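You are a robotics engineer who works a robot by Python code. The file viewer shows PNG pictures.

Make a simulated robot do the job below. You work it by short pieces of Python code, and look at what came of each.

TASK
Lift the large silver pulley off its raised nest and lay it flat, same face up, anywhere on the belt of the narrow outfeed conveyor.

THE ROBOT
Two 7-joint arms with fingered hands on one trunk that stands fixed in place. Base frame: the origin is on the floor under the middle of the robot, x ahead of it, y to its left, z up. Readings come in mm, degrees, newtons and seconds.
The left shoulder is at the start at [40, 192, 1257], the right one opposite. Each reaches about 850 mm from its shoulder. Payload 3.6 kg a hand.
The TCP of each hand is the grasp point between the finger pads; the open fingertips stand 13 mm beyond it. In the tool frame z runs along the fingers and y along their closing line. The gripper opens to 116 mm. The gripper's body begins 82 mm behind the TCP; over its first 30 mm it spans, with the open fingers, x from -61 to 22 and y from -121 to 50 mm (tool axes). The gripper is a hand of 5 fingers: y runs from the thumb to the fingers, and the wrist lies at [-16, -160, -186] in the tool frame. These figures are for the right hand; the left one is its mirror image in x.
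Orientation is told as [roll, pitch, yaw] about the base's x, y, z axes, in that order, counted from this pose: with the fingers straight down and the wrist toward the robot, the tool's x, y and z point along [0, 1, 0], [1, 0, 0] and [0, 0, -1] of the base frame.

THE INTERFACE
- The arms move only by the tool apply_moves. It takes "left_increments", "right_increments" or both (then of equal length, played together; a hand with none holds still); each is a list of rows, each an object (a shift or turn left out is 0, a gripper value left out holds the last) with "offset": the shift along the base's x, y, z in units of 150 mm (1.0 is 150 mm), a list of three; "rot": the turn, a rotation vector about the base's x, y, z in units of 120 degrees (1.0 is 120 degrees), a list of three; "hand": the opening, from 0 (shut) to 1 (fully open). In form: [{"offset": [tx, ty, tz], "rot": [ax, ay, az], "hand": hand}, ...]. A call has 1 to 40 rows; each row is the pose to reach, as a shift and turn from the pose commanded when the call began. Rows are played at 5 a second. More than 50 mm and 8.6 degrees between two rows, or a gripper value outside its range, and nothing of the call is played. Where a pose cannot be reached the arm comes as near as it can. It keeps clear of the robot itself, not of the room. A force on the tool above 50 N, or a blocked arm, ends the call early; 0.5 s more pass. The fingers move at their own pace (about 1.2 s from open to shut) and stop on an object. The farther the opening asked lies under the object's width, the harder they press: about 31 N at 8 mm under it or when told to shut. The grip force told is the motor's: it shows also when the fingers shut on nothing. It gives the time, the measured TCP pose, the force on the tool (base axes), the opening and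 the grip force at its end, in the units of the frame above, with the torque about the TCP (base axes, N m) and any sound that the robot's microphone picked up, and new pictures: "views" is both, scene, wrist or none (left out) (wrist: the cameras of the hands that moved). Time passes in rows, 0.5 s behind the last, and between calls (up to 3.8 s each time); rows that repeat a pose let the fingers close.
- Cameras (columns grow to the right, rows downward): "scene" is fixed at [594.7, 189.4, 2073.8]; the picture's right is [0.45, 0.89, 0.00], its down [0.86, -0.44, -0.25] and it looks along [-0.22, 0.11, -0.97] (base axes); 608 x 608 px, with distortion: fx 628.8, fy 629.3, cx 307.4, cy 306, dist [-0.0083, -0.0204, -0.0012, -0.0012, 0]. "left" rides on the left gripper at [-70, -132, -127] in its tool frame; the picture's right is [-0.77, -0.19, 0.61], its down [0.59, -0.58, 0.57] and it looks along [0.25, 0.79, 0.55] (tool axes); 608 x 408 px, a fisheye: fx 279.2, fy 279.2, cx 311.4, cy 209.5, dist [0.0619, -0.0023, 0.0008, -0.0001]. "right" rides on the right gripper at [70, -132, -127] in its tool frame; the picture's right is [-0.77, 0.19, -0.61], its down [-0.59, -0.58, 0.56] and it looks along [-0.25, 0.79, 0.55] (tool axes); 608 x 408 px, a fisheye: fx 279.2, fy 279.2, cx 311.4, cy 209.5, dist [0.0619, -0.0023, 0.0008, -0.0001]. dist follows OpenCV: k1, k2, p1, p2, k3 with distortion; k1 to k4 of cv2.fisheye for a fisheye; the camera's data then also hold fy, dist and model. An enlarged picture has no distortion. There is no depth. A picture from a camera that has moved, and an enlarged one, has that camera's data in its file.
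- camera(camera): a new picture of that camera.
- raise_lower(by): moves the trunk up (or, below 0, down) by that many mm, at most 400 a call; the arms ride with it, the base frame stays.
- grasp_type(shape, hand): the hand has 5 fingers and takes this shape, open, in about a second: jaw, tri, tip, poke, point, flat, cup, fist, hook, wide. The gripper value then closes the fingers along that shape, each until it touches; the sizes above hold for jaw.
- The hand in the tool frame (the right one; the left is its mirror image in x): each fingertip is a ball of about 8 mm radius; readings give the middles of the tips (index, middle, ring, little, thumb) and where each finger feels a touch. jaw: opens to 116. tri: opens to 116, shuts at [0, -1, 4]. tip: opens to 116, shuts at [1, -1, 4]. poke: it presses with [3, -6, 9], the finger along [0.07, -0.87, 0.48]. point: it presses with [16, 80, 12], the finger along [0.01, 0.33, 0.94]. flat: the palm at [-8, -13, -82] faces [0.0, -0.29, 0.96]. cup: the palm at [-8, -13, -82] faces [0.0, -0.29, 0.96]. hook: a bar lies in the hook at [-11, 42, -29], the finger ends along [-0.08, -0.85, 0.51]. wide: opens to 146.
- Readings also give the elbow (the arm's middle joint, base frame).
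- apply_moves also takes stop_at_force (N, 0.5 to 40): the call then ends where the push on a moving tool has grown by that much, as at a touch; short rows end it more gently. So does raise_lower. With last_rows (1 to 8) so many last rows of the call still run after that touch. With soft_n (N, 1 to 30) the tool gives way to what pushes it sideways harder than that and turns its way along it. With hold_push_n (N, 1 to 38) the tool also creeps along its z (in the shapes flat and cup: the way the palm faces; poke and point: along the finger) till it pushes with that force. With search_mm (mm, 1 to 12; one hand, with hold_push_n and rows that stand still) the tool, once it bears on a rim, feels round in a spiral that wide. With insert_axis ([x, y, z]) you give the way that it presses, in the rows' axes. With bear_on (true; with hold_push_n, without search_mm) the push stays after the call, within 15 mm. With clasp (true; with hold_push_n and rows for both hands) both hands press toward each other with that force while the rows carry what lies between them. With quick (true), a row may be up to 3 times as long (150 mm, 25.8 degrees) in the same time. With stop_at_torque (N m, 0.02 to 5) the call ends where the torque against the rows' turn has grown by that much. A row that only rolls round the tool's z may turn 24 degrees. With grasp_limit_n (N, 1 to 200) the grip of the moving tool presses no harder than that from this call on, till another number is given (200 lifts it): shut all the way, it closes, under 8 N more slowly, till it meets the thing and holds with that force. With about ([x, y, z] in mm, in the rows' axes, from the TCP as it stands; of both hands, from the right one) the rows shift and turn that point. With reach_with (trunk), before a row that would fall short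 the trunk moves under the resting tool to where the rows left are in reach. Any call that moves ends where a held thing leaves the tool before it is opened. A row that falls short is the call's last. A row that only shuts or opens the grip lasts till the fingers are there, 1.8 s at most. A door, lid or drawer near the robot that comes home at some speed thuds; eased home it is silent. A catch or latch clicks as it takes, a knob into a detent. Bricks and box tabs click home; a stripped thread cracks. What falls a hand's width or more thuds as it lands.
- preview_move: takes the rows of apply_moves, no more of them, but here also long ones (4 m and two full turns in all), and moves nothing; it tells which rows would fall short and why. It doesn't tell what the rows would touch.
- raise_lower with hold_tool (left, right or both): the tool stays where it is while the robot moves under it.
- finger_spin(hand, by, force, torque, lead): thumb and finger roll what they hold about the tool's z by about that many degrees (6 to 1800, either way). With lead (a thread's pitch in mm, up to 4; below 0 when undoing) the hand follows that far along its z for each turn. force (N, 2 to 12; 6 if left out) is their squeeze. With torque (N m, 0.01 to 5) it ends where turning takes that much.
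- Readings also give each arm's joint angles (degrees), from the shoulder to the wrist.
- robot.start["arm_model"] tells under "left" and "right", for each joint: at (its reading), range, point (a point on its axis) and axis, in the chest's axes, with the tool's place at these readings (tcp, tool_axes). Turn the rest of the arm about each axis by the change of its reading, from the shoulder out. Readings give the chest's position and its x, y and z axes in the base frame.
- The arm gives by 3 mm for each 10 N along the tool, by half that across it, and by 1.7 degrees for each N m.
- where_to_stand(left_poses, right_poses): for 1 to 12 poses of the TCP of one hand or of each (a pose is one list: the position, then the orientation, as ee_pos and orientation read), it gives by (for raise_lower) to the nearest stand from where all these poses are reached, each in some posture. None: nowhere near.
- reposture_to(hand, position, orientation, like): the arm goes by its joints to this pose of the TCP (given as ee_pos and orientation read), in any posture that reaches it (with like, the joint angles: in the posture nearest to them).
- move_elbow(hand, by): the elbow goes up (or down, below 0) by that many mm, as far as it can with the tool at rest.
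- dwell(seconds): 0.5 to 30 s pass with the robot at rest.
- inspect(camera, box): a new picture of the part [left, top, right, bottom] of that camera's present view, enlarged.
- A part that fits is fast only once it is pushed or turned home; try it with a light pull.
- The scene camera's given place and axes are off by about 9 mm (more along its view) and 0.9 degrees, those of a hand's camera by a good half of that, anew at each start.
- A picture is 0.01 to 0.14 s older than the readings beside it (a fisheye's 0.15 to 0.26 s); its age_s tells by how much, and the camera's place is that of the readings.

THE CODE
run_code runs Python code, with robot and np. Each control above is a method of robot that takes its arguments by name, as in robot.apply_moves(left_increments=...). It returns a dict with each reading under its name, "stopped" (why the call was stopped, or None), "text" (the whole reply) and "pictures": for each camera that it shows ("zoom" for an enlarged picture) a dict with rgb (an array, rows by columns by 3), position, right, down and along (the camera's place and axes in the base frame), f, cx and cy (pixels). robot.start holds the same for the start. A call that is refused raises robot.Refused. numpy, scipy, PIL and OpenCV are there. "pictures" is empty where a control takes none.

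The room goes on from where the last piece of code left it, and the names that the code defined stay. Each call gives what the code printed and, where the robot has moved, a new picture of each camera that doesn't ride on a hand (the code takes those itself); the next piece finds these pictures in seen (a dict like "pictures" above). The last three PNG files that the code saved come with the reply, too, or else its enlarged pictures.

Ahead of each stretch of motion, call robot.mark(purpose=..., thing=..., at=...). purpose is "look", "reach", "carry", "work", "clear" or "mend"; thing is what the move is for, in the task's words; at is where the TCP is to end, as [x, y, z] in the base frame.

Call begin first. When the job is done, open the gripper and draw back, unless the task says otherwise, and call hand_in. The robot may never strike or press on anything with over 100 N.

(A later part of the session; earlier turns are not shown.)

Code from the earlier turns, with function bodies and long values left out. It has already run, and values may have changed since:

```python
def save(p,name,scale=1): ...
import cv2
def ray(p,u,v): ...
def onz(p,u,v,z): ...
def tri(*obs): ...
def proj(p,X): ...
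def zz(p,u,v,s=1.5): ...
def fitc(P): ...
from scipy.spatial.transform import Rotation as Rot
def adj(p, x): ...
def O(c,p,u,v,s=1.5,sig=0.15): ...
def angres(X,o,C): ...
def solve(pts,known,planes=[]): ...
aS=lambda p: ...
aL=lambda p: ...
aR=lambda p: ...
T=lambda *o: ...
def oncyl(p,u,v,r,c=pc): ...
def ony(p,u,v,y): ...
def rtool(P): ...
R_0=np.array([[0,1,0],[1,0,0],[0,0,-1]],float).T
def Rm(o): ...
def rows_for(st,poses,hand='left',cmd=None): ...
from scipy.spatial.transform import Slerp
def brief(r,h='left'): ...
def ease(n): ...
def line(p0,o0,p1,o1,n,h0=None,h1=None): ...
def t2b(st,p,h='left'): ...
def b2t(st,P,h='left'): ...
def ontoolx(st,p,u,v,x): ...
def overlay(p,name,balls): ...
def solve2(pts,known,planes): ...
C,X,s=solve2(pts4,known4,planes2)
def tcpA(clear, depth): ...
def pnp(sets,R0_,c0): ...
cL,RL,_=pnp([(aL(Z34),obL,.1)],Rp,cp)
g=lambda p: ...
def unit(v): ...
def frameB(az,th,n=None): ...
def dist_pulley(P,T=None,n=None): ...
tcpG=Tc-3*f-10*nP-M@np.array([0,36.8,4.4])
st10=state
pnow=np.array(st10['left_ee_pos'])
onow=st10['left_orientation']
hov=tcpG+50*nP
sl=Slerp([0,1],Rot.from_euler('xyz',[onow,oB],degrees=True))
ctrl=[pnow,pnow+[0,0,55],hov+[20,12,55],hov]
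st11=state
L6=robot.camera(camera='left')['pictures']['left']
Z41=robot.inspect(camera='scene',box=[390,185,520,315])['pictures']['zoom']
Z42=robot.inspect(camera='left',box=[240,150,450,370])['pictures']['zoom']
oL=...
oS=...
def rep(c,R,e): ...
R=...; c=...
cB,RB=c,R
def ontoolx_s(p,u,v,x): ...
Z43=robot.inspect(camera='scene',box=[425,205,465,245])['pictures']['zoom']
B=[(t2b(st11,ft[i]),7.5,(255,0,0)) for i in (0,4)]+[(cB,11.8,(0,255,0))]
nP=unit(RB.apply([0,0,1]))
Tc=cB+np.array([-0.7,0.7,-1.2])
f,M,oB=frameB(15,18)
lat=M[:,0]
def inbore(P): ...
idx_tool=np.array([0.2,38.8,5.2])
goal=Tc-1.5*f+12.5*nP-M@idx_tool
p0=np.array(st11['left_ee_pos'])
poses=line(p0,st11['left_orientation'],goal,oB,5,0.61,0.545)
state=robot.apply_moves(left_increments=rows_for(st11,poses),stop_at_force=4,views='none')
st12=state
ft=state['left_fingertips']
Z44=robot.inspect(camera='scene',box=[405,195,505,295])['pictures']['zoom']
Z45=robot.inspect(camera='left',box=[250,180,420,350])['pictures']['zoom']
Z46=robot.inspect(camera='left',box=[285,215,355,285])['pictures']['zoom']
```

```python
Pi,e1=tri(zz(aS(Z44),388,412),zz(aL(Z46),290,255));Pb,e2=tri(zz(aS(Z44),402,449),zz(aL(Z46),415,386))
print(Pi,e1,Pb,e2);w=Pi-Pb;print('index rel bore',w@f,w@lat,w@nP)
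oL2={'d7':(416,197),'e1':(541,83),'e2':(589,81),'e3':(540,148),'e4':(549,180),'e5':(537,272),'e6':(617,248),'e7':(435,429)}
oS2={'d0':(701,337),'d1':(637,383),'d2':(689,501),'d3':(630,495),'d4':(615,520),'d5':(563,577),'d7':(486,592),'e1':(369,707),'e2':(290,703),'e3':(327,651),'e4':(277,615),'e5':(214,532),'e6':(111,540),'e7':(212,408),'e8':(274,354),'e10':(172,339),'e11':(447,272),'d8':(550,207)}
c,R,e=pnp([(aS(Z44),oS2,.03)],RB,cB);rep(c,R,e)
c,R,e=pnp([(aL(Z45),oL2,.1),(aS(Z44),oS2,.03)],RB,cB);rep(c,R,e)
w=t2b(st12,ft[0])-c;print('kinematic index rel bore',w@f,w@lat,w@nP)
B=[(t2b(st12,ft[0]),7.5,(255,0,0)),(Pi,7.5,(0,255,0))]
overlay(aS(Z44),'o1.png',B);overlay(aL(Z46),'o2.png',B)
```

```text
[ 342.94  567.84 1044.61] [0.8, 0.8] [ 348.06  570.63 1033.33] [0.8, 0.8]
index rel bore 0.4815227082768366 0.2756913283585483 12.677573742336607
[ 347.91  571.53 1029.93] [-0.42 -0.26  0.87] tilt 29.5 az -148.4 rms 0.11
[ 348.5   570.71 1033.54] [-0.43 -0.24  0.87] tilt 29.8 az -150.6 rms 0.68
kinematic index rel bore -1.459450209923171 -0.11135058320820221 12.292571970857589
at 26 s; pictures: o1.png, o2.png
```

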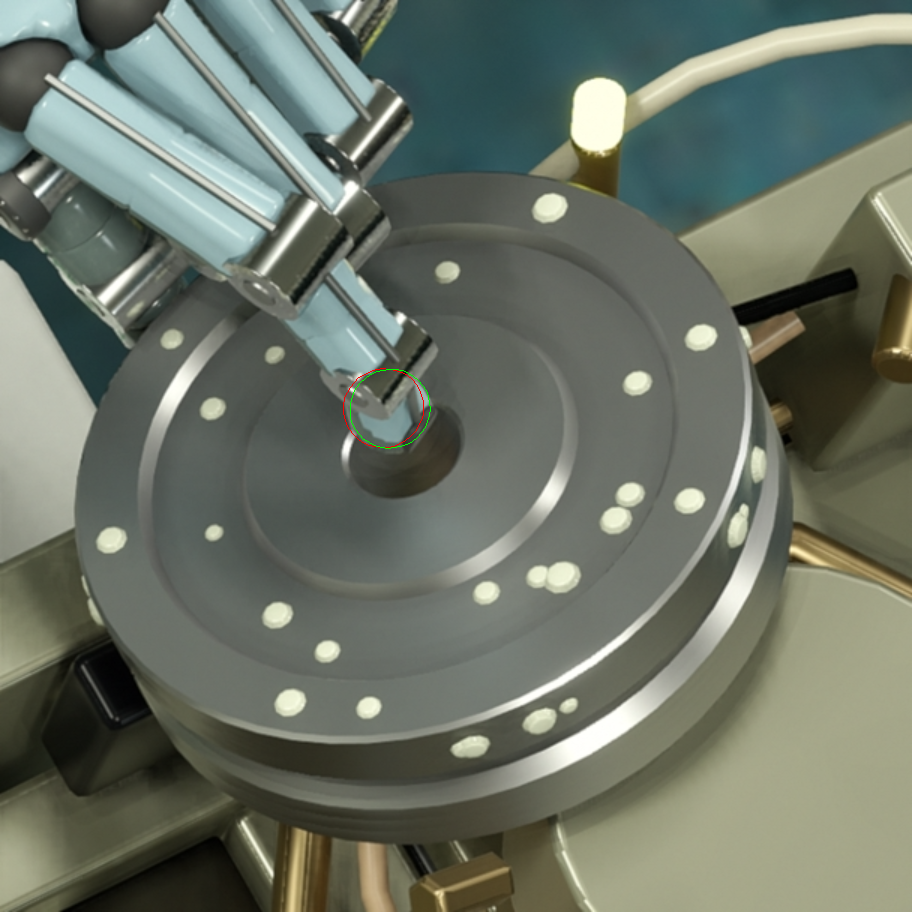

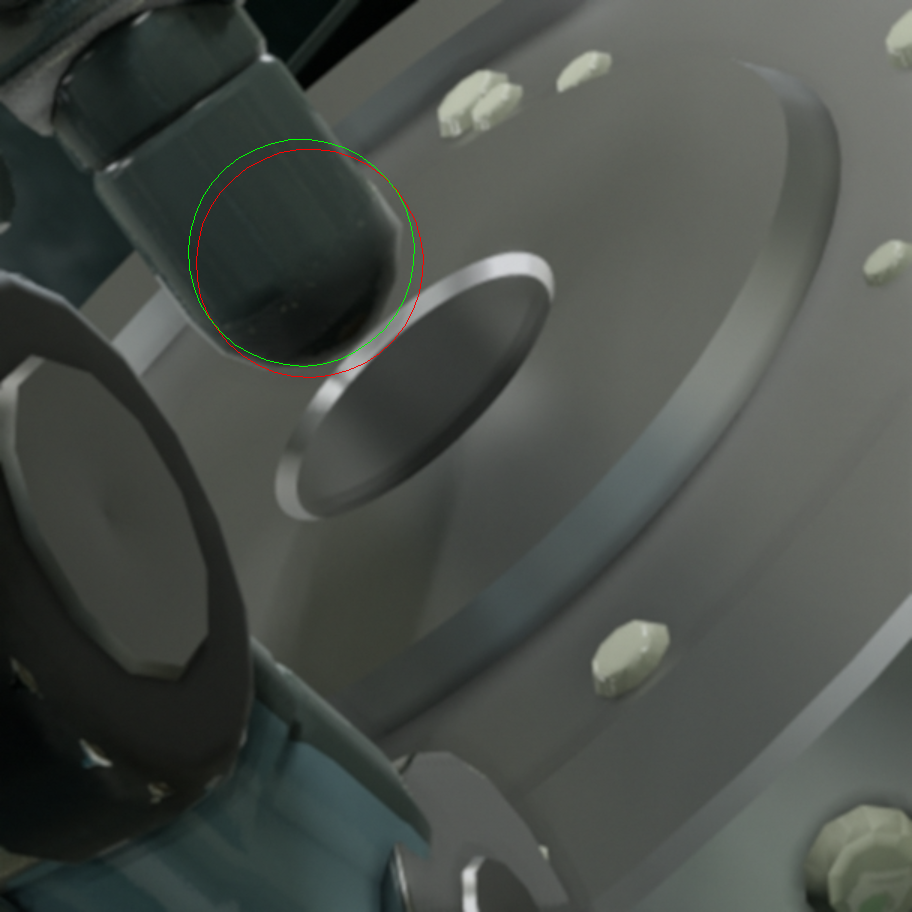

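```python
steps=[(-1.6,-2),(-1.8,-8),(-1.8,-14),(-2.1,-19),(-2.4,-24.5)]
rows=[{'offset':((a*f+b*nP)/150).tolist()} for a,b in steps]
robot.mark(purpose='mend',thing='large silver pulley',at=(np.array(st12['left_ee_pos'])-2.4*f-24.5*nP).tolist())
state=robot.apply_moves(left_increments=rows,stop_at_force=5,views='none');brief(state)
st13=state;ft=state['left_fingertips']
print(inbore(t2b(state,ft[0])),inbore(t2b(state,ft[4])))
Z47=robot.inspect(camera='scene',box=[405,195,505,295])['pictures']['zoom']; save(Z47,'z47.png',1.5)
Z48=robot.inspect(camera='left',box=[240,170,430,360])['pictures']['zoom']; save(Z48,'z48.png',1.5)
```

```text
t 27.4 stopped stopped in row 5 (left hand): the force on the tool changed by as much as was asked; the commanded pose now lies on the row's line, as far along as the tool got
  ee_pos [316.8, 564.0, 1004.3]
  orientation [9.7, -47.0, 11.2]
  ft_force [-3.7, 0.3, -2.0]
  ft_torque [0.0, -0.03, 0.01]
  grip_width 62.4
  finger_force 0.0
  fingertips [[-0.7, 39.5, 4.4], [9.4, -19.8, -41.3], [24.7, -27.2, -51.4], [36.7, -28.8, -60.0], [-0.1, -39.2, 4.8]]
  joint angles [-23.6, 11.8, 52.8, 108.6, 110.6, -32.3, -83.9]
  elbow [-95.0, 271.6, 982.9]
  > left_touch: [-, [11.6, -9.0, -12.6], -, -, [-1.3, -22.7, -15.6]]
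  > left joints allow a turn about the tool's z of: [280.0, -10.0]
  > stopped in row 5 (left hand): the force on the tool changed by as much as was asked; the commanded pose now lies on the row's line, as far along as the tool got
[-2.4  -0.66 -0.63] [-76.95   0.29 -25.82]
at 27 s; pictures: scene, z47.png, z48.png
```

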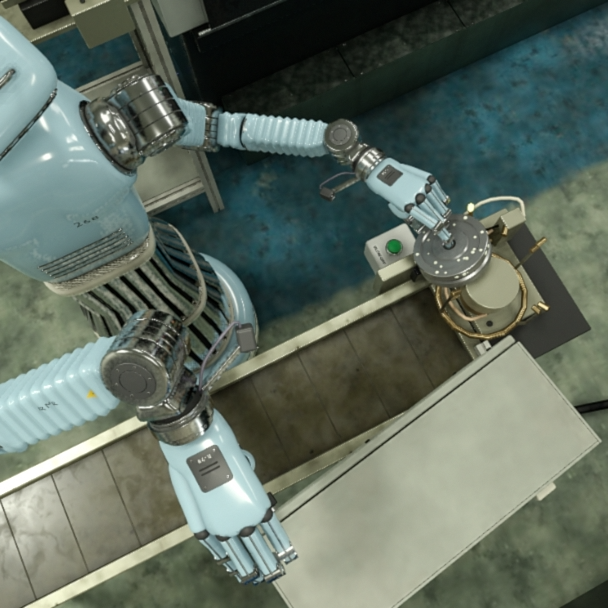

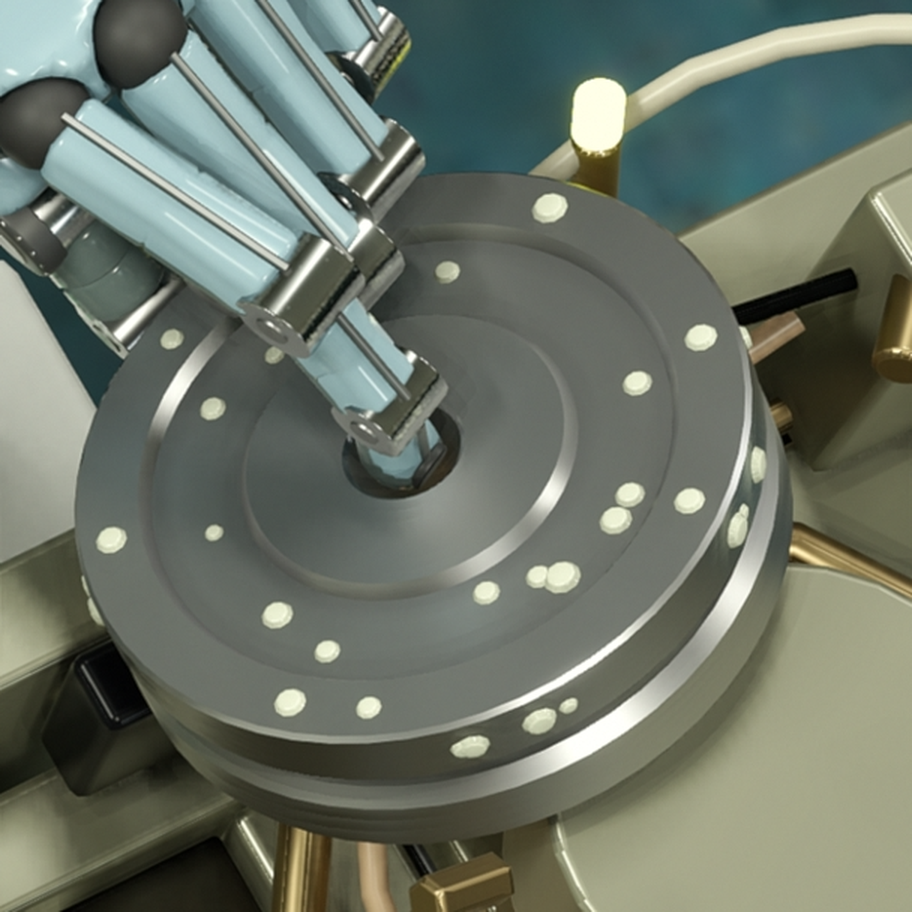

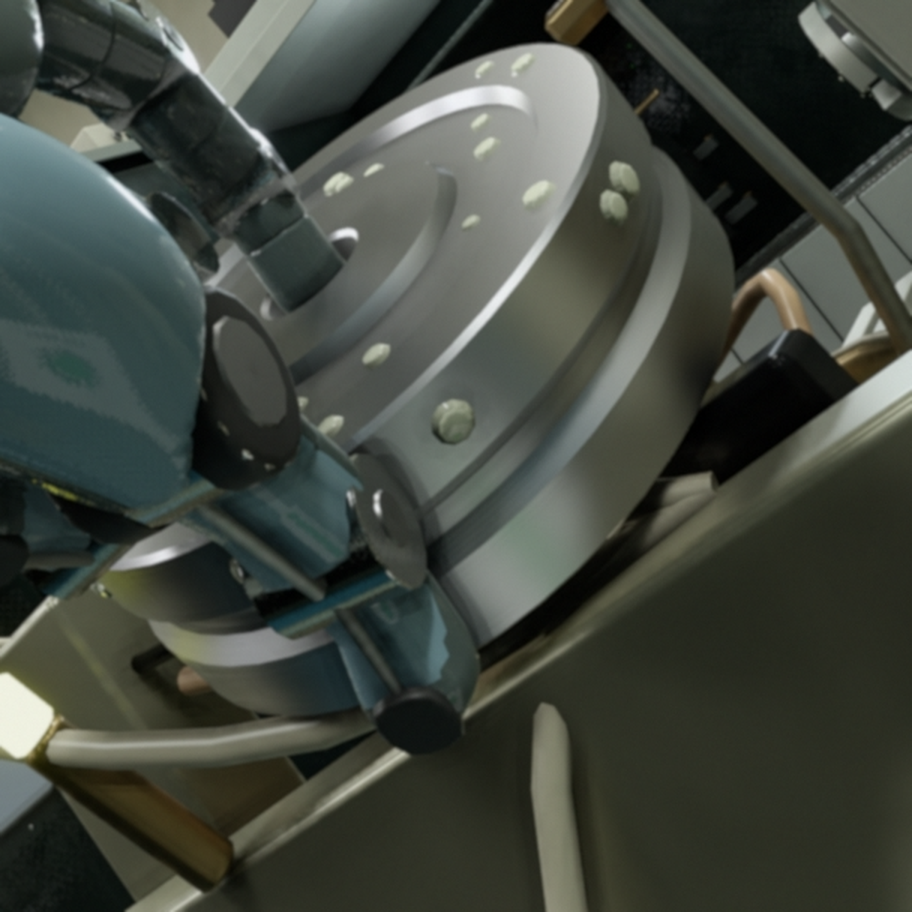

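```python
p0=np.array(st13['left_ee_pos']);M0=Rm(st13['left_orientation'])
piv=t2b(st13,[11.6,-9,-12.6])
poses=[]
for ang,dn,df in [(2,0.3,0),(4,1.2,0),(6,2.2,-0.1),(6.3,3.0,-0.2)]:
    Q=Rot.from_rotvec(np.radians(ang)*lat).as_matrix()
    P=piv+Q@(p0-piv)-dn*nP+df*f+0.4*lat;Mi=Q@M0
    poses.append((P,Rot.from_matrix(Mi@R_0.T).as_euler('xyz',degrees=True)))
    print(poses[-1][1],inbore(P+Mi@np.array(ft[0])),inbore(P+Mi@np.array(ft[4])))
robot.mark(purpose='mend',thing='large silver pulley',at=poses[-1][0].tolist())
state=robot.apply_moves(left_increments=rows_for(st13,poses),stop_at_force=9,views='none');brief(state)
st14=state;ft=state['left_fingertips']
print(inbore(t2b(state,ft[0])),inbore(t2b(state,ft[4])));F=np.array(state['left_ft_force']);print('F f,lat,n',F@f,F@lat,F@nP)
Z49=robot.inspect(camera='scene',box=[405,195,505,295])['pictures']['zoom']; save(Z49,'z49.png',1.5)
Z50=robot.inspect(camera='left',box=[240,170,430,360])['pictures']['zoom']; save(Z50,'z50.png',1.5)
```

```text
[  9.34 -45.03  11.68] [-2.46 -0.26 -2.72] [-77.85   0.69 -25.29]
[  9.02 -43.05  12.13] [-2.58 -0.26 -5.41] [-78.71   0.69 -25.33]
[  8.73 -41.08  12.56] [-2.86 -0.26 -8.19] [-79.64   0.69 -25.45]
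[  8.69 -40.78  12.62] [-3.   -0.26 -9.25] [-79.87   0.69 -26.11]
t 28.6 stopped None
  ee_pos [317.1, 564.9, 1003.7]
  orientation [8.5, -41.1, 12.8]
  ft_force [-4.8, -1.6, 4.1]
  ft_torque [0.06, 0.05, 0.0]
  grip_width 62.9
  finger_force 0.1
  fingertips [[-0.7, 39.5, 4.4], [9.4, -19.8, -41.3], [24.7, -27.2, -51.4], [36.7, -28.8, -60.0], [0.0, -39.5, 4.7]]
  joint angles [-29.7, 18.1, 47.2, 112.1, 100.7, -24.5, -68.3]
  elbow [-124.3, 303.2, 1008.4]
  > left_touch: [-, [11.1, -8.7, -12.7], -, -, [-3.0, -22.8, -13.6]]
  > left joints allow a turn about the tool's z of: [270.0, 0.0]
[-1.57  0.15 -5.61] [-78.67   0.94 -22.83]
F f,lat,n -2.444154023601951 0.4788389940396938 6.017210676609009
at 29 s; pictures: scene, z49.png, z50.png
```

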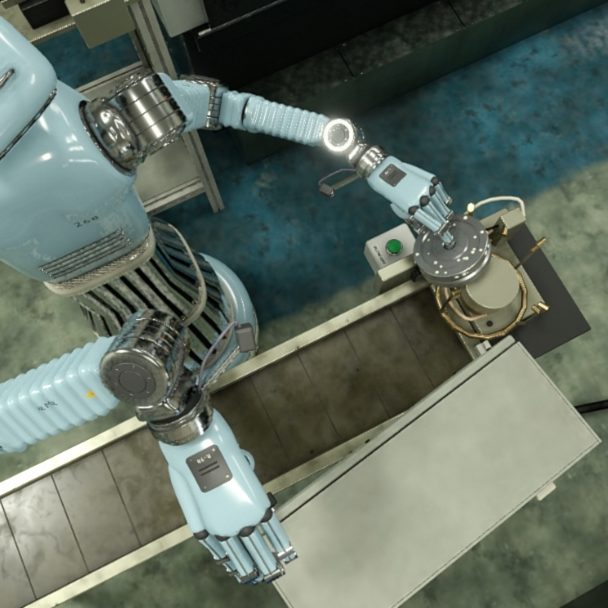

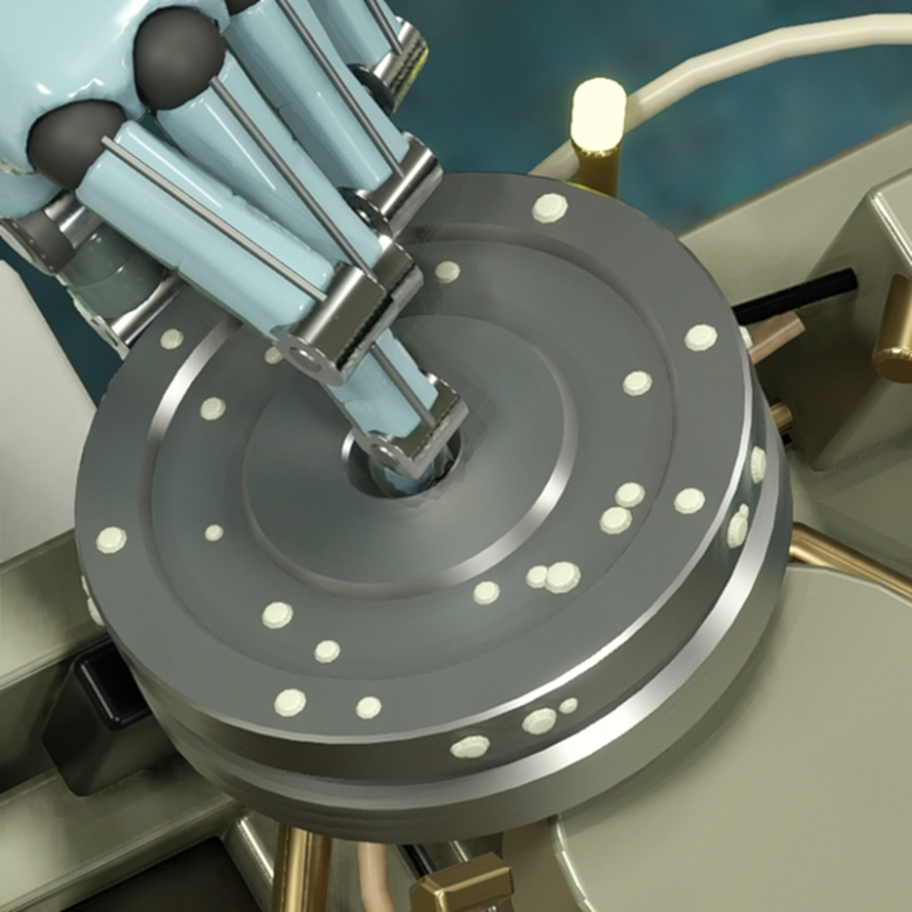

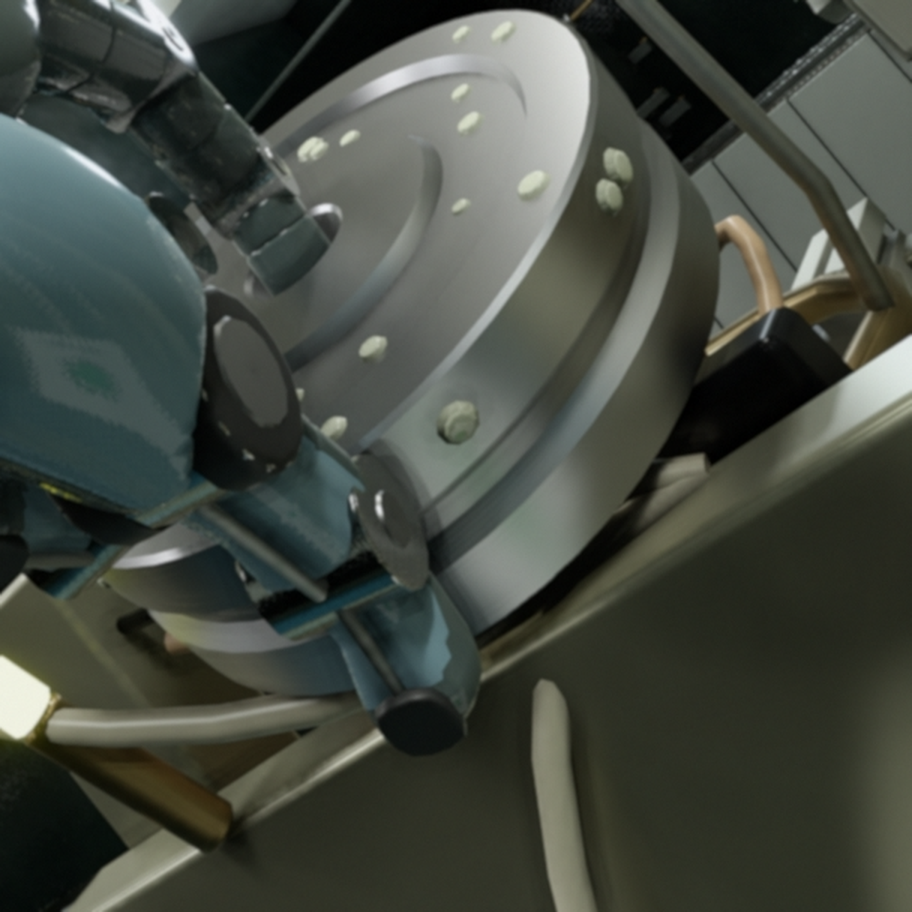

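```python
robot.mark(purpose='mend',thing='large silver pulley',at=st14['left_ee_pos'])
state=robot.apply_moves(left_increments=[{'hand':0.36},{'hand':0.36},{'hand':0.36}],views='none');brief(state)
st15=state;ft=state['left_fingertips']
print(inbore(t2b(state,ft[0])),inbore(t2b(state,ft[4])));F=np.array(state['left_ft_force']);print('F f,lat,n',F@f,F@lat,F@nP)
Z51=robot.inspect(camera='scene',box=[405,195,505,295])['pictures']['zoom']; save(Z51,'z51.png',1.5)
Z52=robot.inspect(camera='left',box=[240,170,430,360])['pictures']['zoom']; save(Z52,'z52.png',1.5)
```

```text
t 29.9 stopped None
  ee_pos [317.1, 565.2, 1001.5]
  orientation [8.5, -41.5, 12.7]
  ft_force [-6.2, -2.9, 0.2]
  ft_torque [0.2, -0.2, -0.16]
  grip_width 56.7
  finger_force 30.9
  fingertips [[-0.7, 35.8, 4.8], [11.1, -19.9, -45.5], [24.7, -28.3, -61.1], [37.2, -27.9, -69.3], [0.3, -33.1, 6.3]]
  joint angles [-29.0, 17.4, 47.7, 111.6, 101.9, -25.4, -70.3]
  elbow [-122.1, 297.6, 1006.2]
  > left_touch: [[0.8, 31.6, 4.2], [10.6, -10.2, -15.3], -, -, [-2.1, -21.4, -12.6]]
  > left joints allow a turn about the tool's z of: [270.0, 0.0]
[-6.12  0.17 -8.53] [-72.98   1.26 -25.23]
F f,lat,n -5.805668028258516 -0.7432288874507565 3.5541285241976817
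at 30 s; pictures: scene, z51.png, z52.png
```

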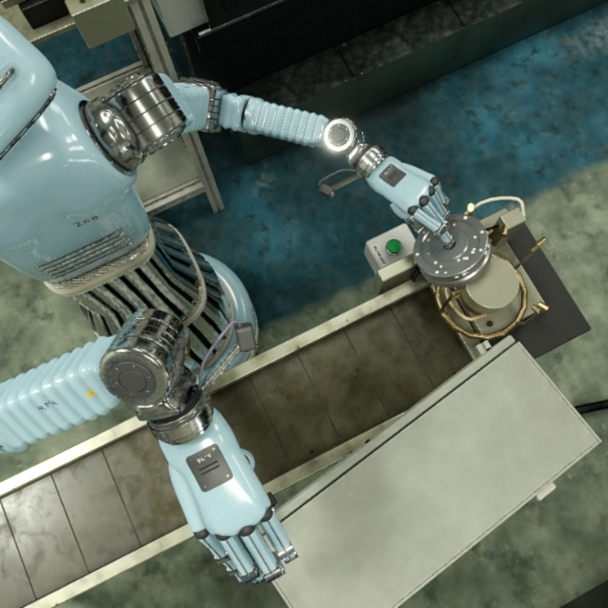

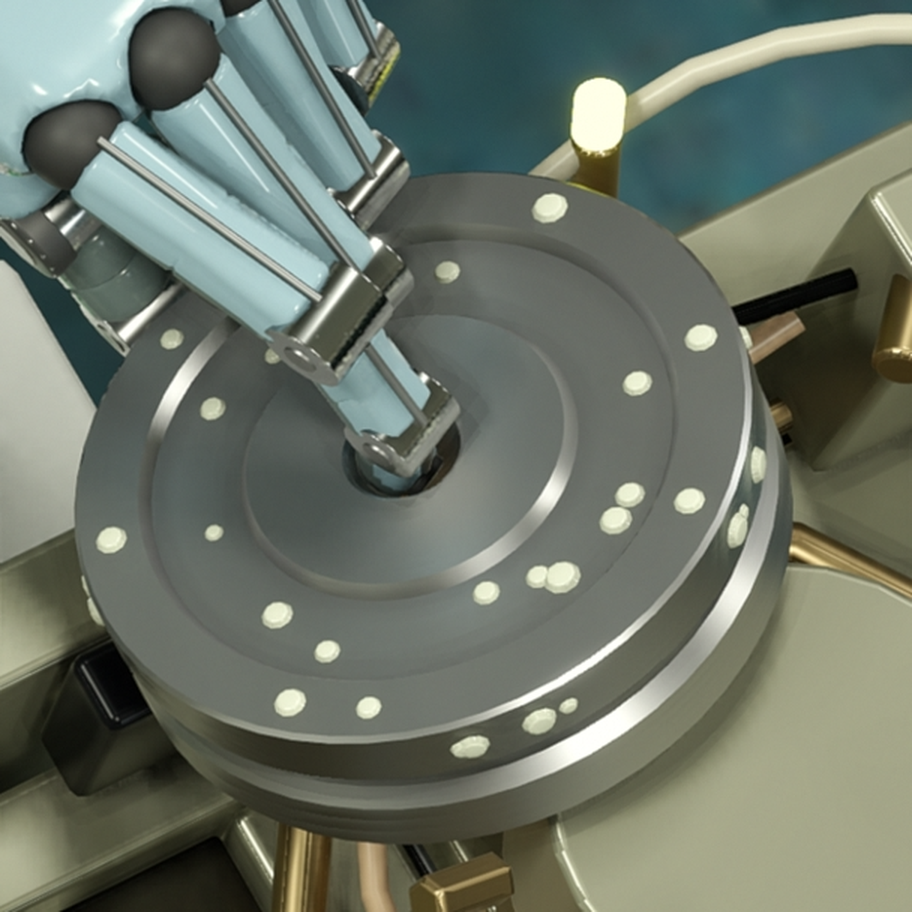

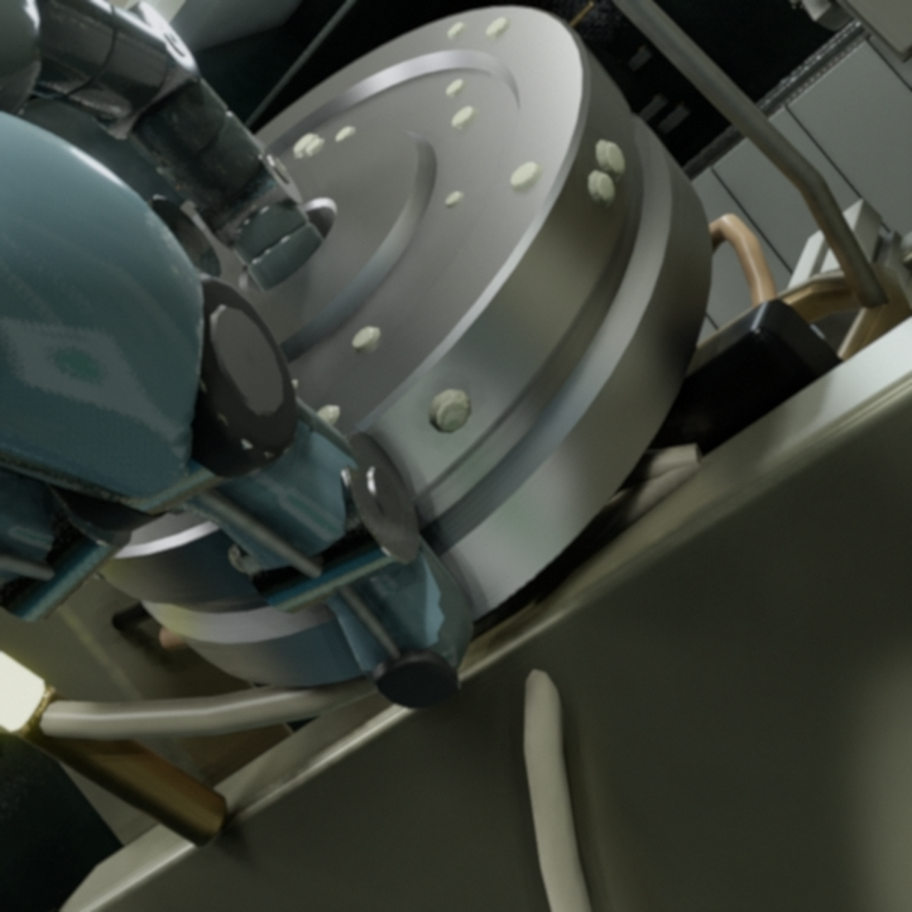

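```python
robot.mark(purpose='carry',thing='large silver pulley',at=[317,565,1010])
state=robot.apply_moves(left_increments=[{'offset':[0,0,z/150]} for z in (2,4.5,7,9,10)],views='none');brief(state)
st16=state;ft=state['left_fingertips']
Z53=robot.inspect(camera='scene',box=[405,195,505,295])['pictures']['zoom']; save(Z53,'z53.png',1.5)
Z54=robot.inspect(camera='left',box=[240,170,430,360])['pictures']['zoom']; save(Z54,'z54.png',1.5)
```

```text
t 31.3 stopped None
  ee_pos [318.2, 564.6, 1006.6]
  orientation [8.4, -40.5, 12.7]
  ft_force [-4.6, -3.7, -9.0]
  ft_torque [0.01, 0.03, -0.09]
  grip_width 56.2
  finger_force 31.0
  fingertips [[2.0, 36.5, 5.3], [9.8, -19.9, -46.6], [26.3, -25.3, -64.9], [38.4, -27.8, -71.7], [0.3, -33.1, 6.3]]
  joint angles [-30.6, 19.4, 46.8, 112.8, 99.0, -23.8, -65.4]
  elbow [-128.4, 306.1, 1013.1]
  > left_touch: [[2.5, 31.4, 4.1], -, -, -, [-1.2, -20.7, -12.7]]
  > left joints allow a turn about the tool's z of: [260.0, 0.0]
at 31 s; pictures: scene, z53.png, z54.png
```

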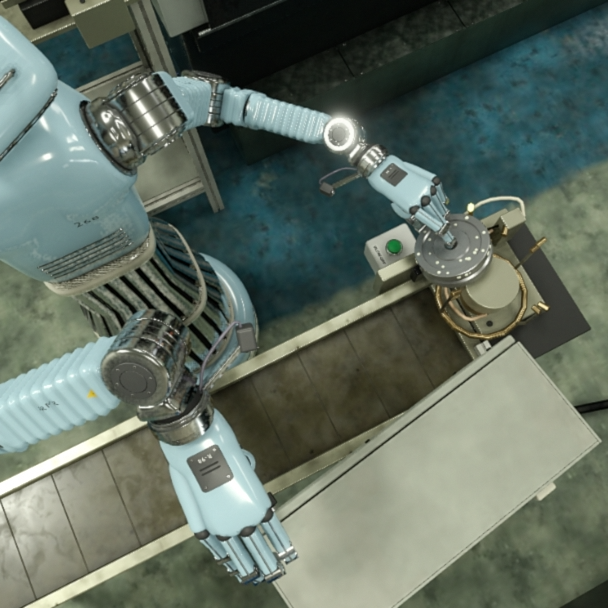

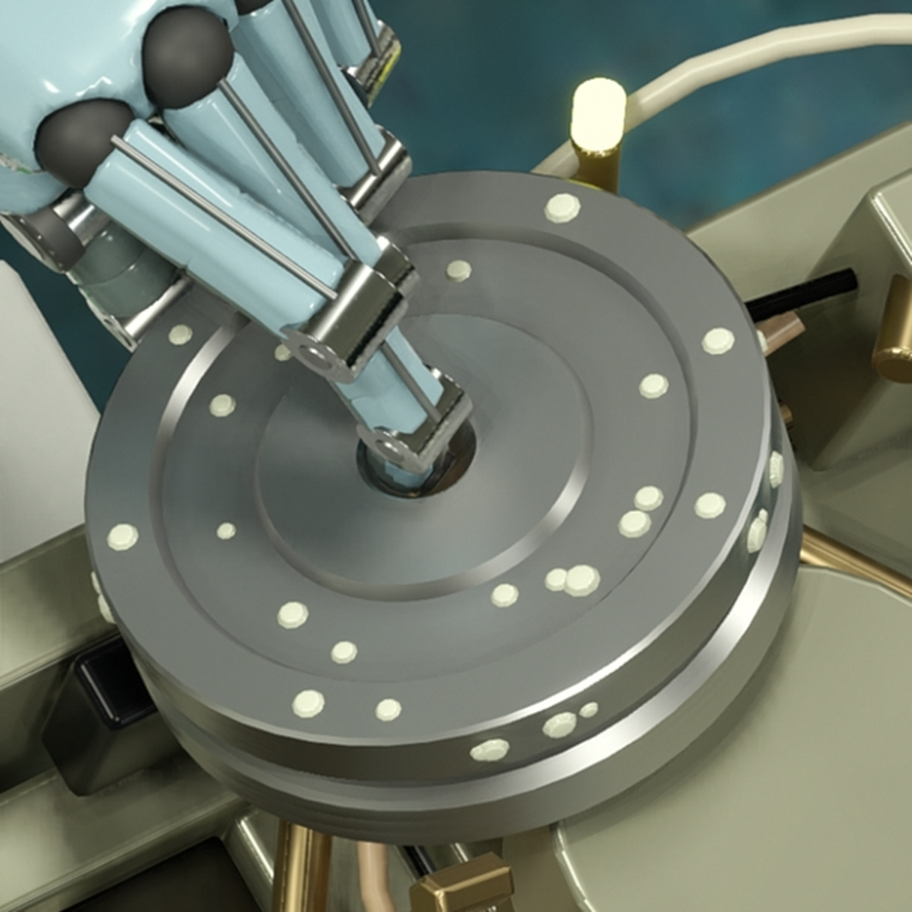

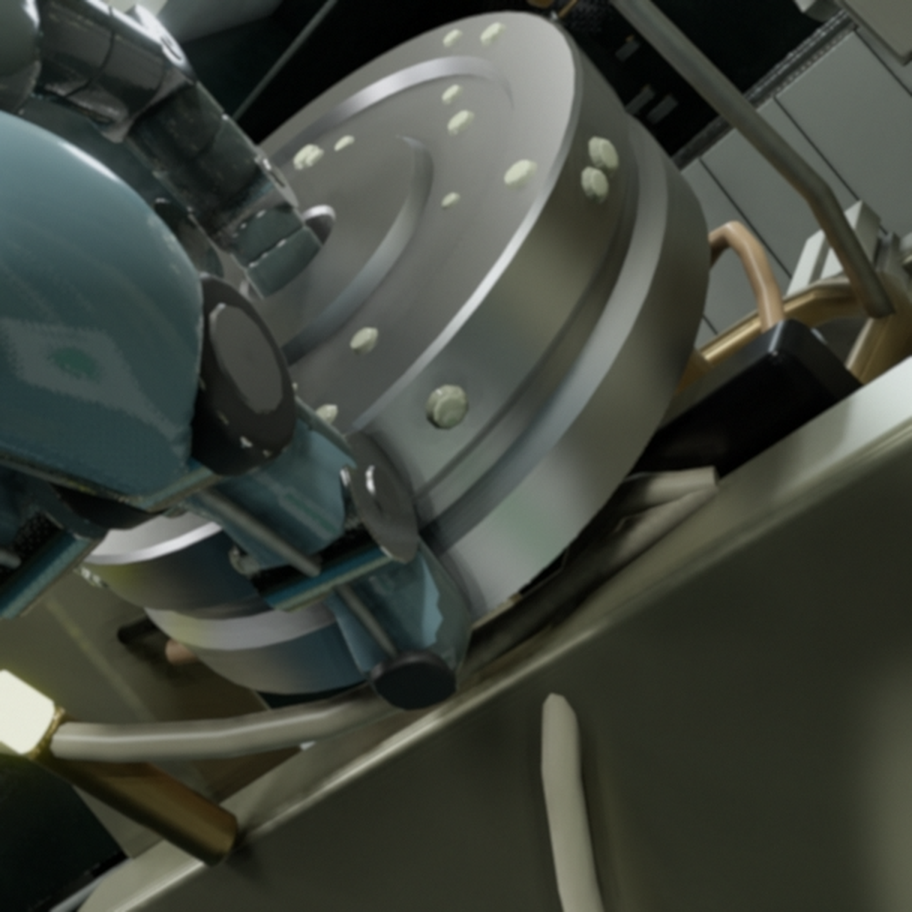

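```python
p0=np.array(st16['left_ee_pos']);M0=Rm(st16['left_orientation'])
edge=np.array([402,586,1015.])
n_now=Rot.from_rotvec(np.radians(2.2)*unit(np.cross(nP,[0,0,1]))).apply(nP)
ax=unit(np.cross(n_now,[0,0,1]));print(ax,n_now)
poses=[]
for ang,up in [(0.7,2),(1.7,4.5),(3,7),(4,9)]:
    Q=Rot.from_rotvec(np.radians(ang)*ax).as_matrix()
    poses.append((edge+Q@(p0-edge)+[0,0,up],Rot.from_matrix(Q@M0@R_0.T).as_euler('xyz',degrees=True)))
robot.mark(purpose='carry',thing='large silver pulley',at=poses[-1][0].tolist())
state=robot.apply_moves(left_increments=rows_for(st16,poses),views='none');brief(state)
st17=state;ft=state['left_fingertips']
Z55=robot.inspect(camera='scene',box=[405,195,505,295])['pictures']['zoom']; save(Z55,'z55.png',1.5)
Z56=robot.inspect(camera='left',box=[240,170,430,360])['pictures']['zoom']; save(Z56,'z56.png',1.5)
```

```text
[-0.5   0.87  0.  ] [-0.4  -0.23  0.89]
t 32.5 stopped None
  ee_pos [316.7, 564.7, 1028.9]
  orientation [6.9, -37.2, 14.2]
  ft_force [-2.7, -1.4, -3.2]
  ft_torque [0.03, -0.13, 0.02]
  grip_width 47.2
  finger_force 29.5
  fingertips [[0.6, 29.8, 4.3], [9.8, -19.9, -46.6], [26.3, -25.3, -64.9], [38.4, -27.8, -71.7], [-1.2, -31.4, 5.1]]
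  joint angles [-36.9, 27.6, 44.4, 117.0, 85.5, -18.5, -42.4]
  elbow [-153.5, 341.0, 1049.3]
  > left_touch: [[3.8, 30.7, 12.8], -, -, -, [-2.1, -22.8, -3.9]]
  > left joints allow a turn about the tool's z of: [0.0, 0.0]
at 32 s; pictures: scene, z55.png, z56.png
```

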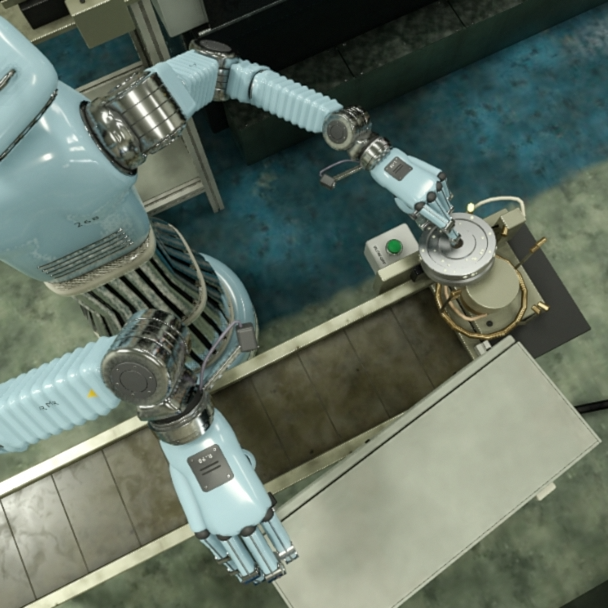

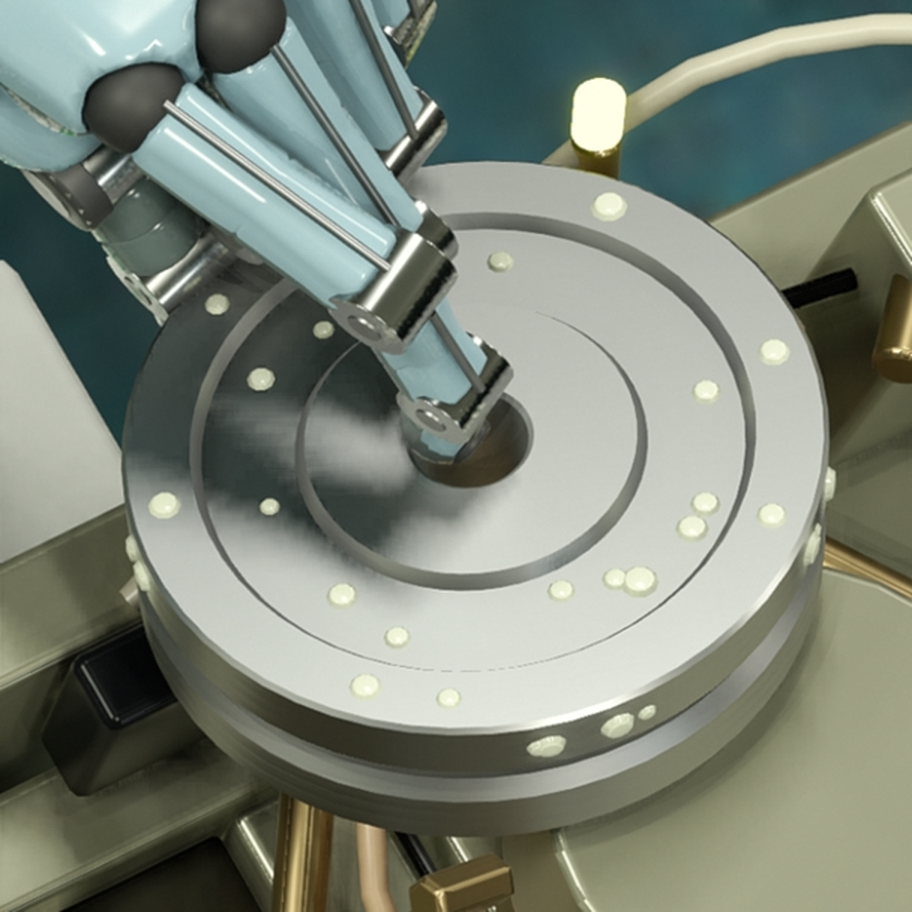

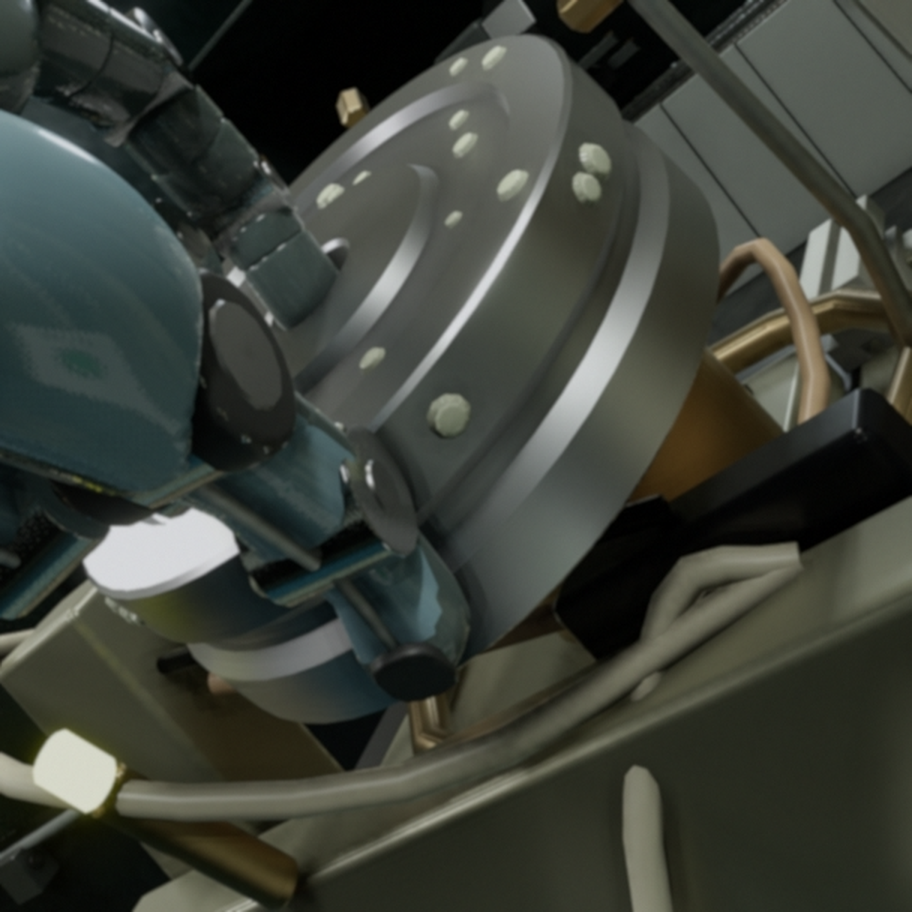

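```python
oS3={'d0':(774,351),'d1':(706,391),'d2':(772,514),'d3':(706,503),'d4':(692,527),'d5':(640,580),'d7':(561,590),'e1':(448,698),'e2':(366,686),'e3':(397,637),'e4':(342,594),'e5':(269,507),'e6':(164,504),'e7':(261,379),'e8':(323,329),'e10':(217,304),'e11':(500,261),'d8':(610,206)}
oL3={'e1':(458,67),'e2':(493,57),'e3':(459,120),'e4':(464,145),'e5':(453,219),'e6':(513,184),'e7':(372,357)}
c,R,e=pnp([(aS(Z55),oS3,.03)],RB,cB);rep(c,R,e)
c3,R3,e=pnp([(aL(Z56),oL3,.1),(aS(Z55),oS3,.03)],RB,cB);rep(c3,R3,e)
oS4={'d0':(718,341),'d1':(653,386),'d2':(710,505),'d3':(648,498),'d4':(634,523),'d5':(582,580),'d7':(505,595),'e1':(388,710),'e2':(308,704),'e3':(344,652),'e4':(292,615),'e5':(226,531),'e6':(122,536),'e7':(222,405),'e10':(180,334),'e11':(458,270),'d8':(562,208)}
oL4={'e1':(452,39),'e2':(491,34),'e3':(451,94),'e4':(460,122),'e5':(450,200),'e6':(520,173),'e7':(364,340)}
c4,R4,e=pnp([(aL(Z54),oL4,.1),(aS(Z53),oS4,.03)],RB,cB);rep(c4,R4,e)
n3=R3.apply([0,0,1]);Mh=Rm(st17['left_orientation']);f3=unit(Mh[:,1]-(Mh[:,1]@n3)*n3);l3=np.cross(n3,f3)
print('theta',np.degrees(np.arcsin(Mh[:,1]@n3)),'com',c3-20.5*n3)
for nm,q in [('index',ft[0]),('itouch',[3.8,30.7,12.8]),('thumb',ft[4]),('ttouch',[-2.1,-22.8,-3.9])]:
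    w=t2b(st17,q)-c3;print(nm,np.array([w@f3,w@l3,w@n3]),t2b(st17,q))
Bc3=c3-41*n3
aa=np.radians(np.arange(170,260,5));E=np.c_[440+47*np.cos(aa),611+47*np.sin(aa),1015+0*aa];hh=(E-Bc3)@n3;i=np.argmax(hh);print('nest contact',E[i],hh[i])
Z57=robot.inspect(camera='left',box=[240,170,430,360])['pictures']['zoom']
g=lambda p:cv2.cvtColor(p['rgb'].astype(np.uint8),cv2.COLOR_RGB2GRAY).astype(np.float32)[50:350,250:450]
print(cv2.phaseCorrelate(g(Z56),g(Z57)))
Z58=robot.inspect(camera='scene',box=[440,225,475,260])['pictures']['zoom']; save(Z58,'z58.png',1.2)
L7=robot.camera(camera='left')['pictures']['left'];save(L7,'l7.png',2)
```

```text
[ 354.17  579.88 1041.09] [-0.31 -0.09  0.95] tilt 19.1 az -164.5 rms 0.15
[ 355.37  578.1  1048.89] [-0.32 -0.04  0.95] tilt 19.0 az -172.8 rms 1.63
[ 350.52  572.12 1036.71] [-0.4  -0.21  0.89] tilt 26.9 az -152.4 rms 0.75
theta 18.272883861114664 com [ 362.01  578.93 1029.52]
index [-15.41  -2.58  -0.43] [ 341.9   572.22 1043.57]
itouch [-12.09   1.96  -7.62] [ 346.28  577.66 1037.7 ]
thumb [-73.18  -4.22 -20.64] [ 295.65  558.78 1005.77]
ttouch [-67.76  -6.57  -9.65] [ 297.6   557.23 1018.  ]
nest contact [ 393.18  606.9  1015.  ] -4.452603424381191
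((-0.0010144660456319343, 0.008543785811042426), 1.0293737620035808)
at 32 s; pictures: z58.png, l7.png
```

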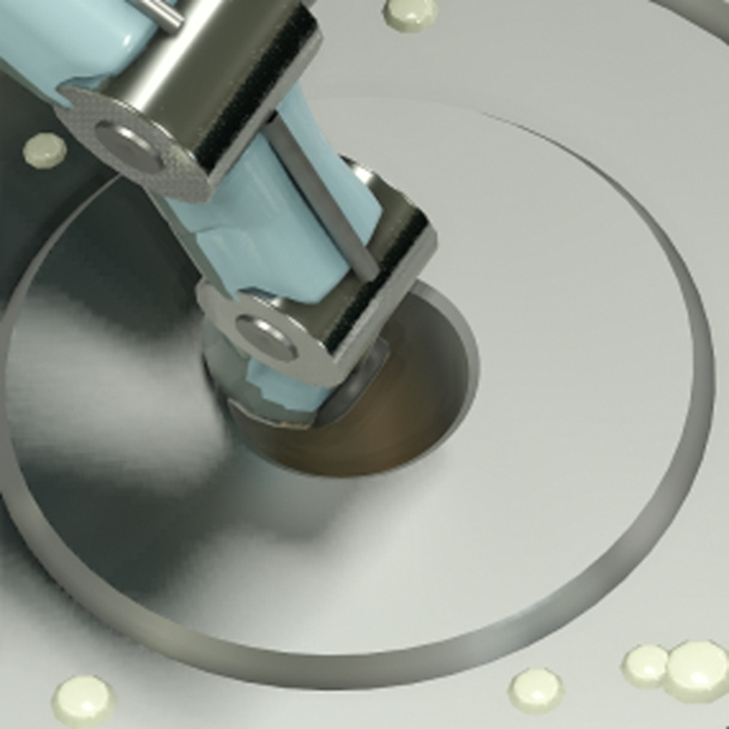

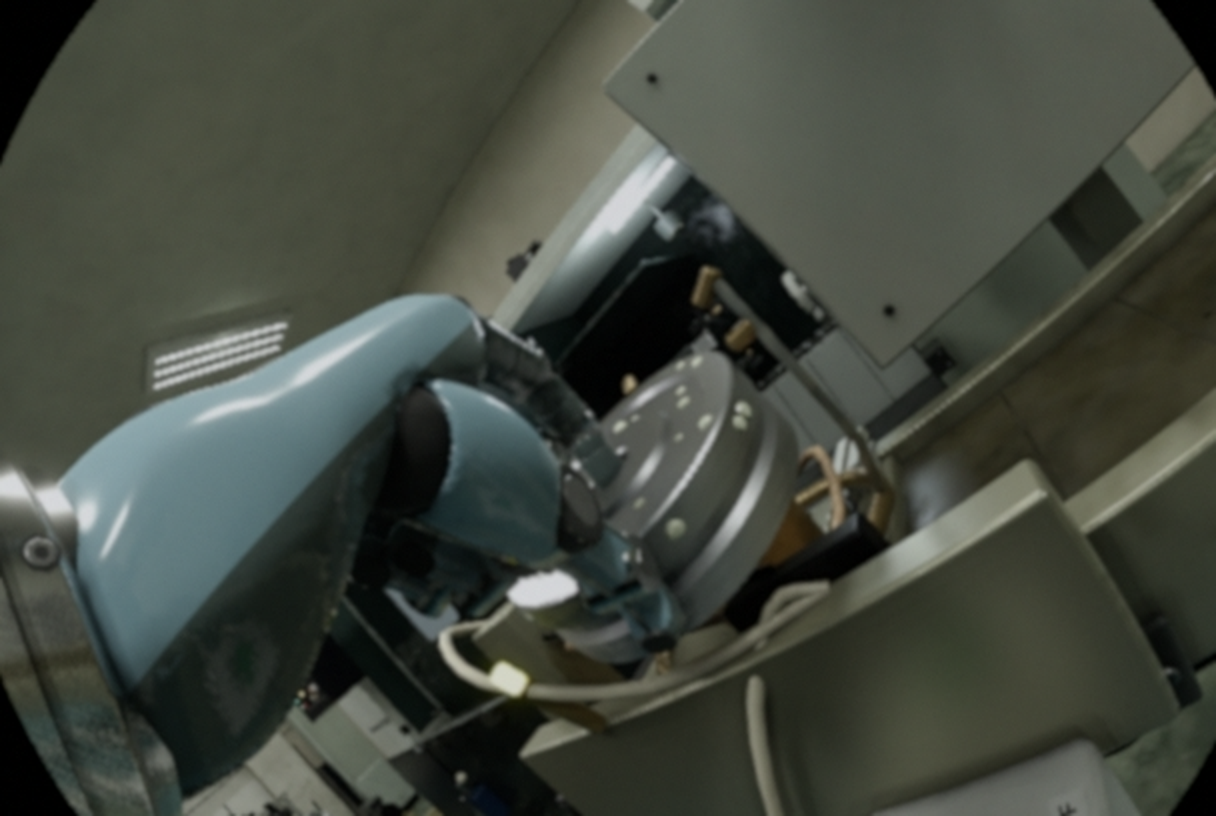

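```python
T3=np.array([354.7,578.7,1044.6]);n3=unit([-0.31,-0.088,0.947]);tau=np.degrees(np.arccos(n3[2]));ax=unit(np.cross(n3,[0,0,1]))
B3=T3-41*n3
dirh=unit([-n3[0],-n3[1],0]);E=np.r_[np.array([440,611])-47*dirh[:2],1015];E=E-((E-B3)@n3)*n3
Qf=Rot.from_rotvec(np.radians(tau)*ax);Bf=E+Qf.apply(B3-E)
slide=np.r_[np.array([418,603.5])-Bf[:2],0];print(tau,E,Bf,slide)
slide0=Qf.inv().apply(slide)
p0=np.array(st17['left_ee_pos']);M0=Rm(st17['left_orientation'])
poses=[]
for s_,a_ in [(0.08,0.0),(0.2,0.02),(0.34,0.07),(0.48,0.14),(0.62,0.24),(0.74,0.37),(0.84,0.53),(0.92,0.71),(0.98,0.88),(1,1)]:
    Q=Rot.from_rotvec(np.radians(tau*a_)*ax)
    low=np.array([0,0,-1.0*min(1,s_*4)])
    P=E+Q.apply(p0+s_*slide0-E)+low;Tt=E+Q.apply(T3+s_*slide0-E)+low
    poses.append((P,Rot.from_matrix(Q.as_matrix()@M0@R_0.T).as_euler('xyz',degrees=True)))
    print(P,poses[-1][1],Tt,[round(dist_pulley(np.array(z_),Tt,Q.apply(n3)),1) for z_ in [(437,531,1050),(437,531,1075),(426,684,1050)]])
pv=robot.preview_move(left_increments=rows_for(st17,poses));print(pv['text'])
```

```text
18.79258548591155 [ 394.43  598.06 1016.1 ] [ 365.76  581.84 1016.1 ] [52.24 21.66  0.  ]
[ 320.65  566.37 1030.03] [  6.9 -37.2  14.2] [ 358.65  580.37 1045.73] [np.float64(26.3), np.float64(32.7), np.float64(55.9)]
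[ 326.68  568.9  1032.2 ] [  6.89 -36.82  14.21] [ 364.77  582.93 1047.63] [np.float64(22.7), np.float64(29.0), np.float64(50.5)]
[ 333.92  571.91 1035.56] [  6.85 -35.89  14.23] [ 372.25  586.01 1050.33] [np.float64(18.7), np.float64(24.8), np.float64(44.2)]
[ 341.4   574.99 1039.24] [  6.81 -34.57  14.25] [ 380.05  589.18 1053.07] [np.float64(15.3), np.float64(21.3), np.float64(38.0)]
[ 349.27  578.18 1043.05] [  6.75 -32.69  14.29] [ 388.34  592.48 1055.52] [np.float64(12.6), np.float64(18.9), np.float64(32.0)]
[ 356.59  581.08 1046.49] [  6.67 -30.25  14.33] [ 396.13  595.52 1057.18] [np.float64(10.8), np.float64(17.9), np.float64(26.9)]
[ 363.39  583.69 1049.46] [  6.58 -27.24  14.37] [ 403.41  598.27 1057.94] [np.float64(9.9), np.float64(18.2), np.float64(22.8)]
[ 369.55  585.99 1051.82] [  6.48 -23.86  14.41] [ 409.99  600.68 1057.78] [np.float64(9.7), np.float64(19.2), np.float64(19.4)]
[ 374.69  587.86 1053.41] [  6.4  -20.67  14.45] [ 415.39  602.62 1056.97] [np.float64(9.8), np.float64(20.5), np.float64(17.0)]
[ 377.21  588.71 1054.24] [  6.34 -18.41  14.46] [ 418.   603.5 1056.1] [np.float64(9.9), np.float64(21.4), np.float64(15.9)]
every row is in reach
left fingertips at the last pose, as now bent (base frame): [[407.0, 598.0, 1055.0], [345.0, 586.0, 1088.0], [331.0, 597.0, 1106.0], [323.0, 606.0, 1114.0], [352.0, 582.0, 1036.0]]
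at 32 s; pictures: scene
```

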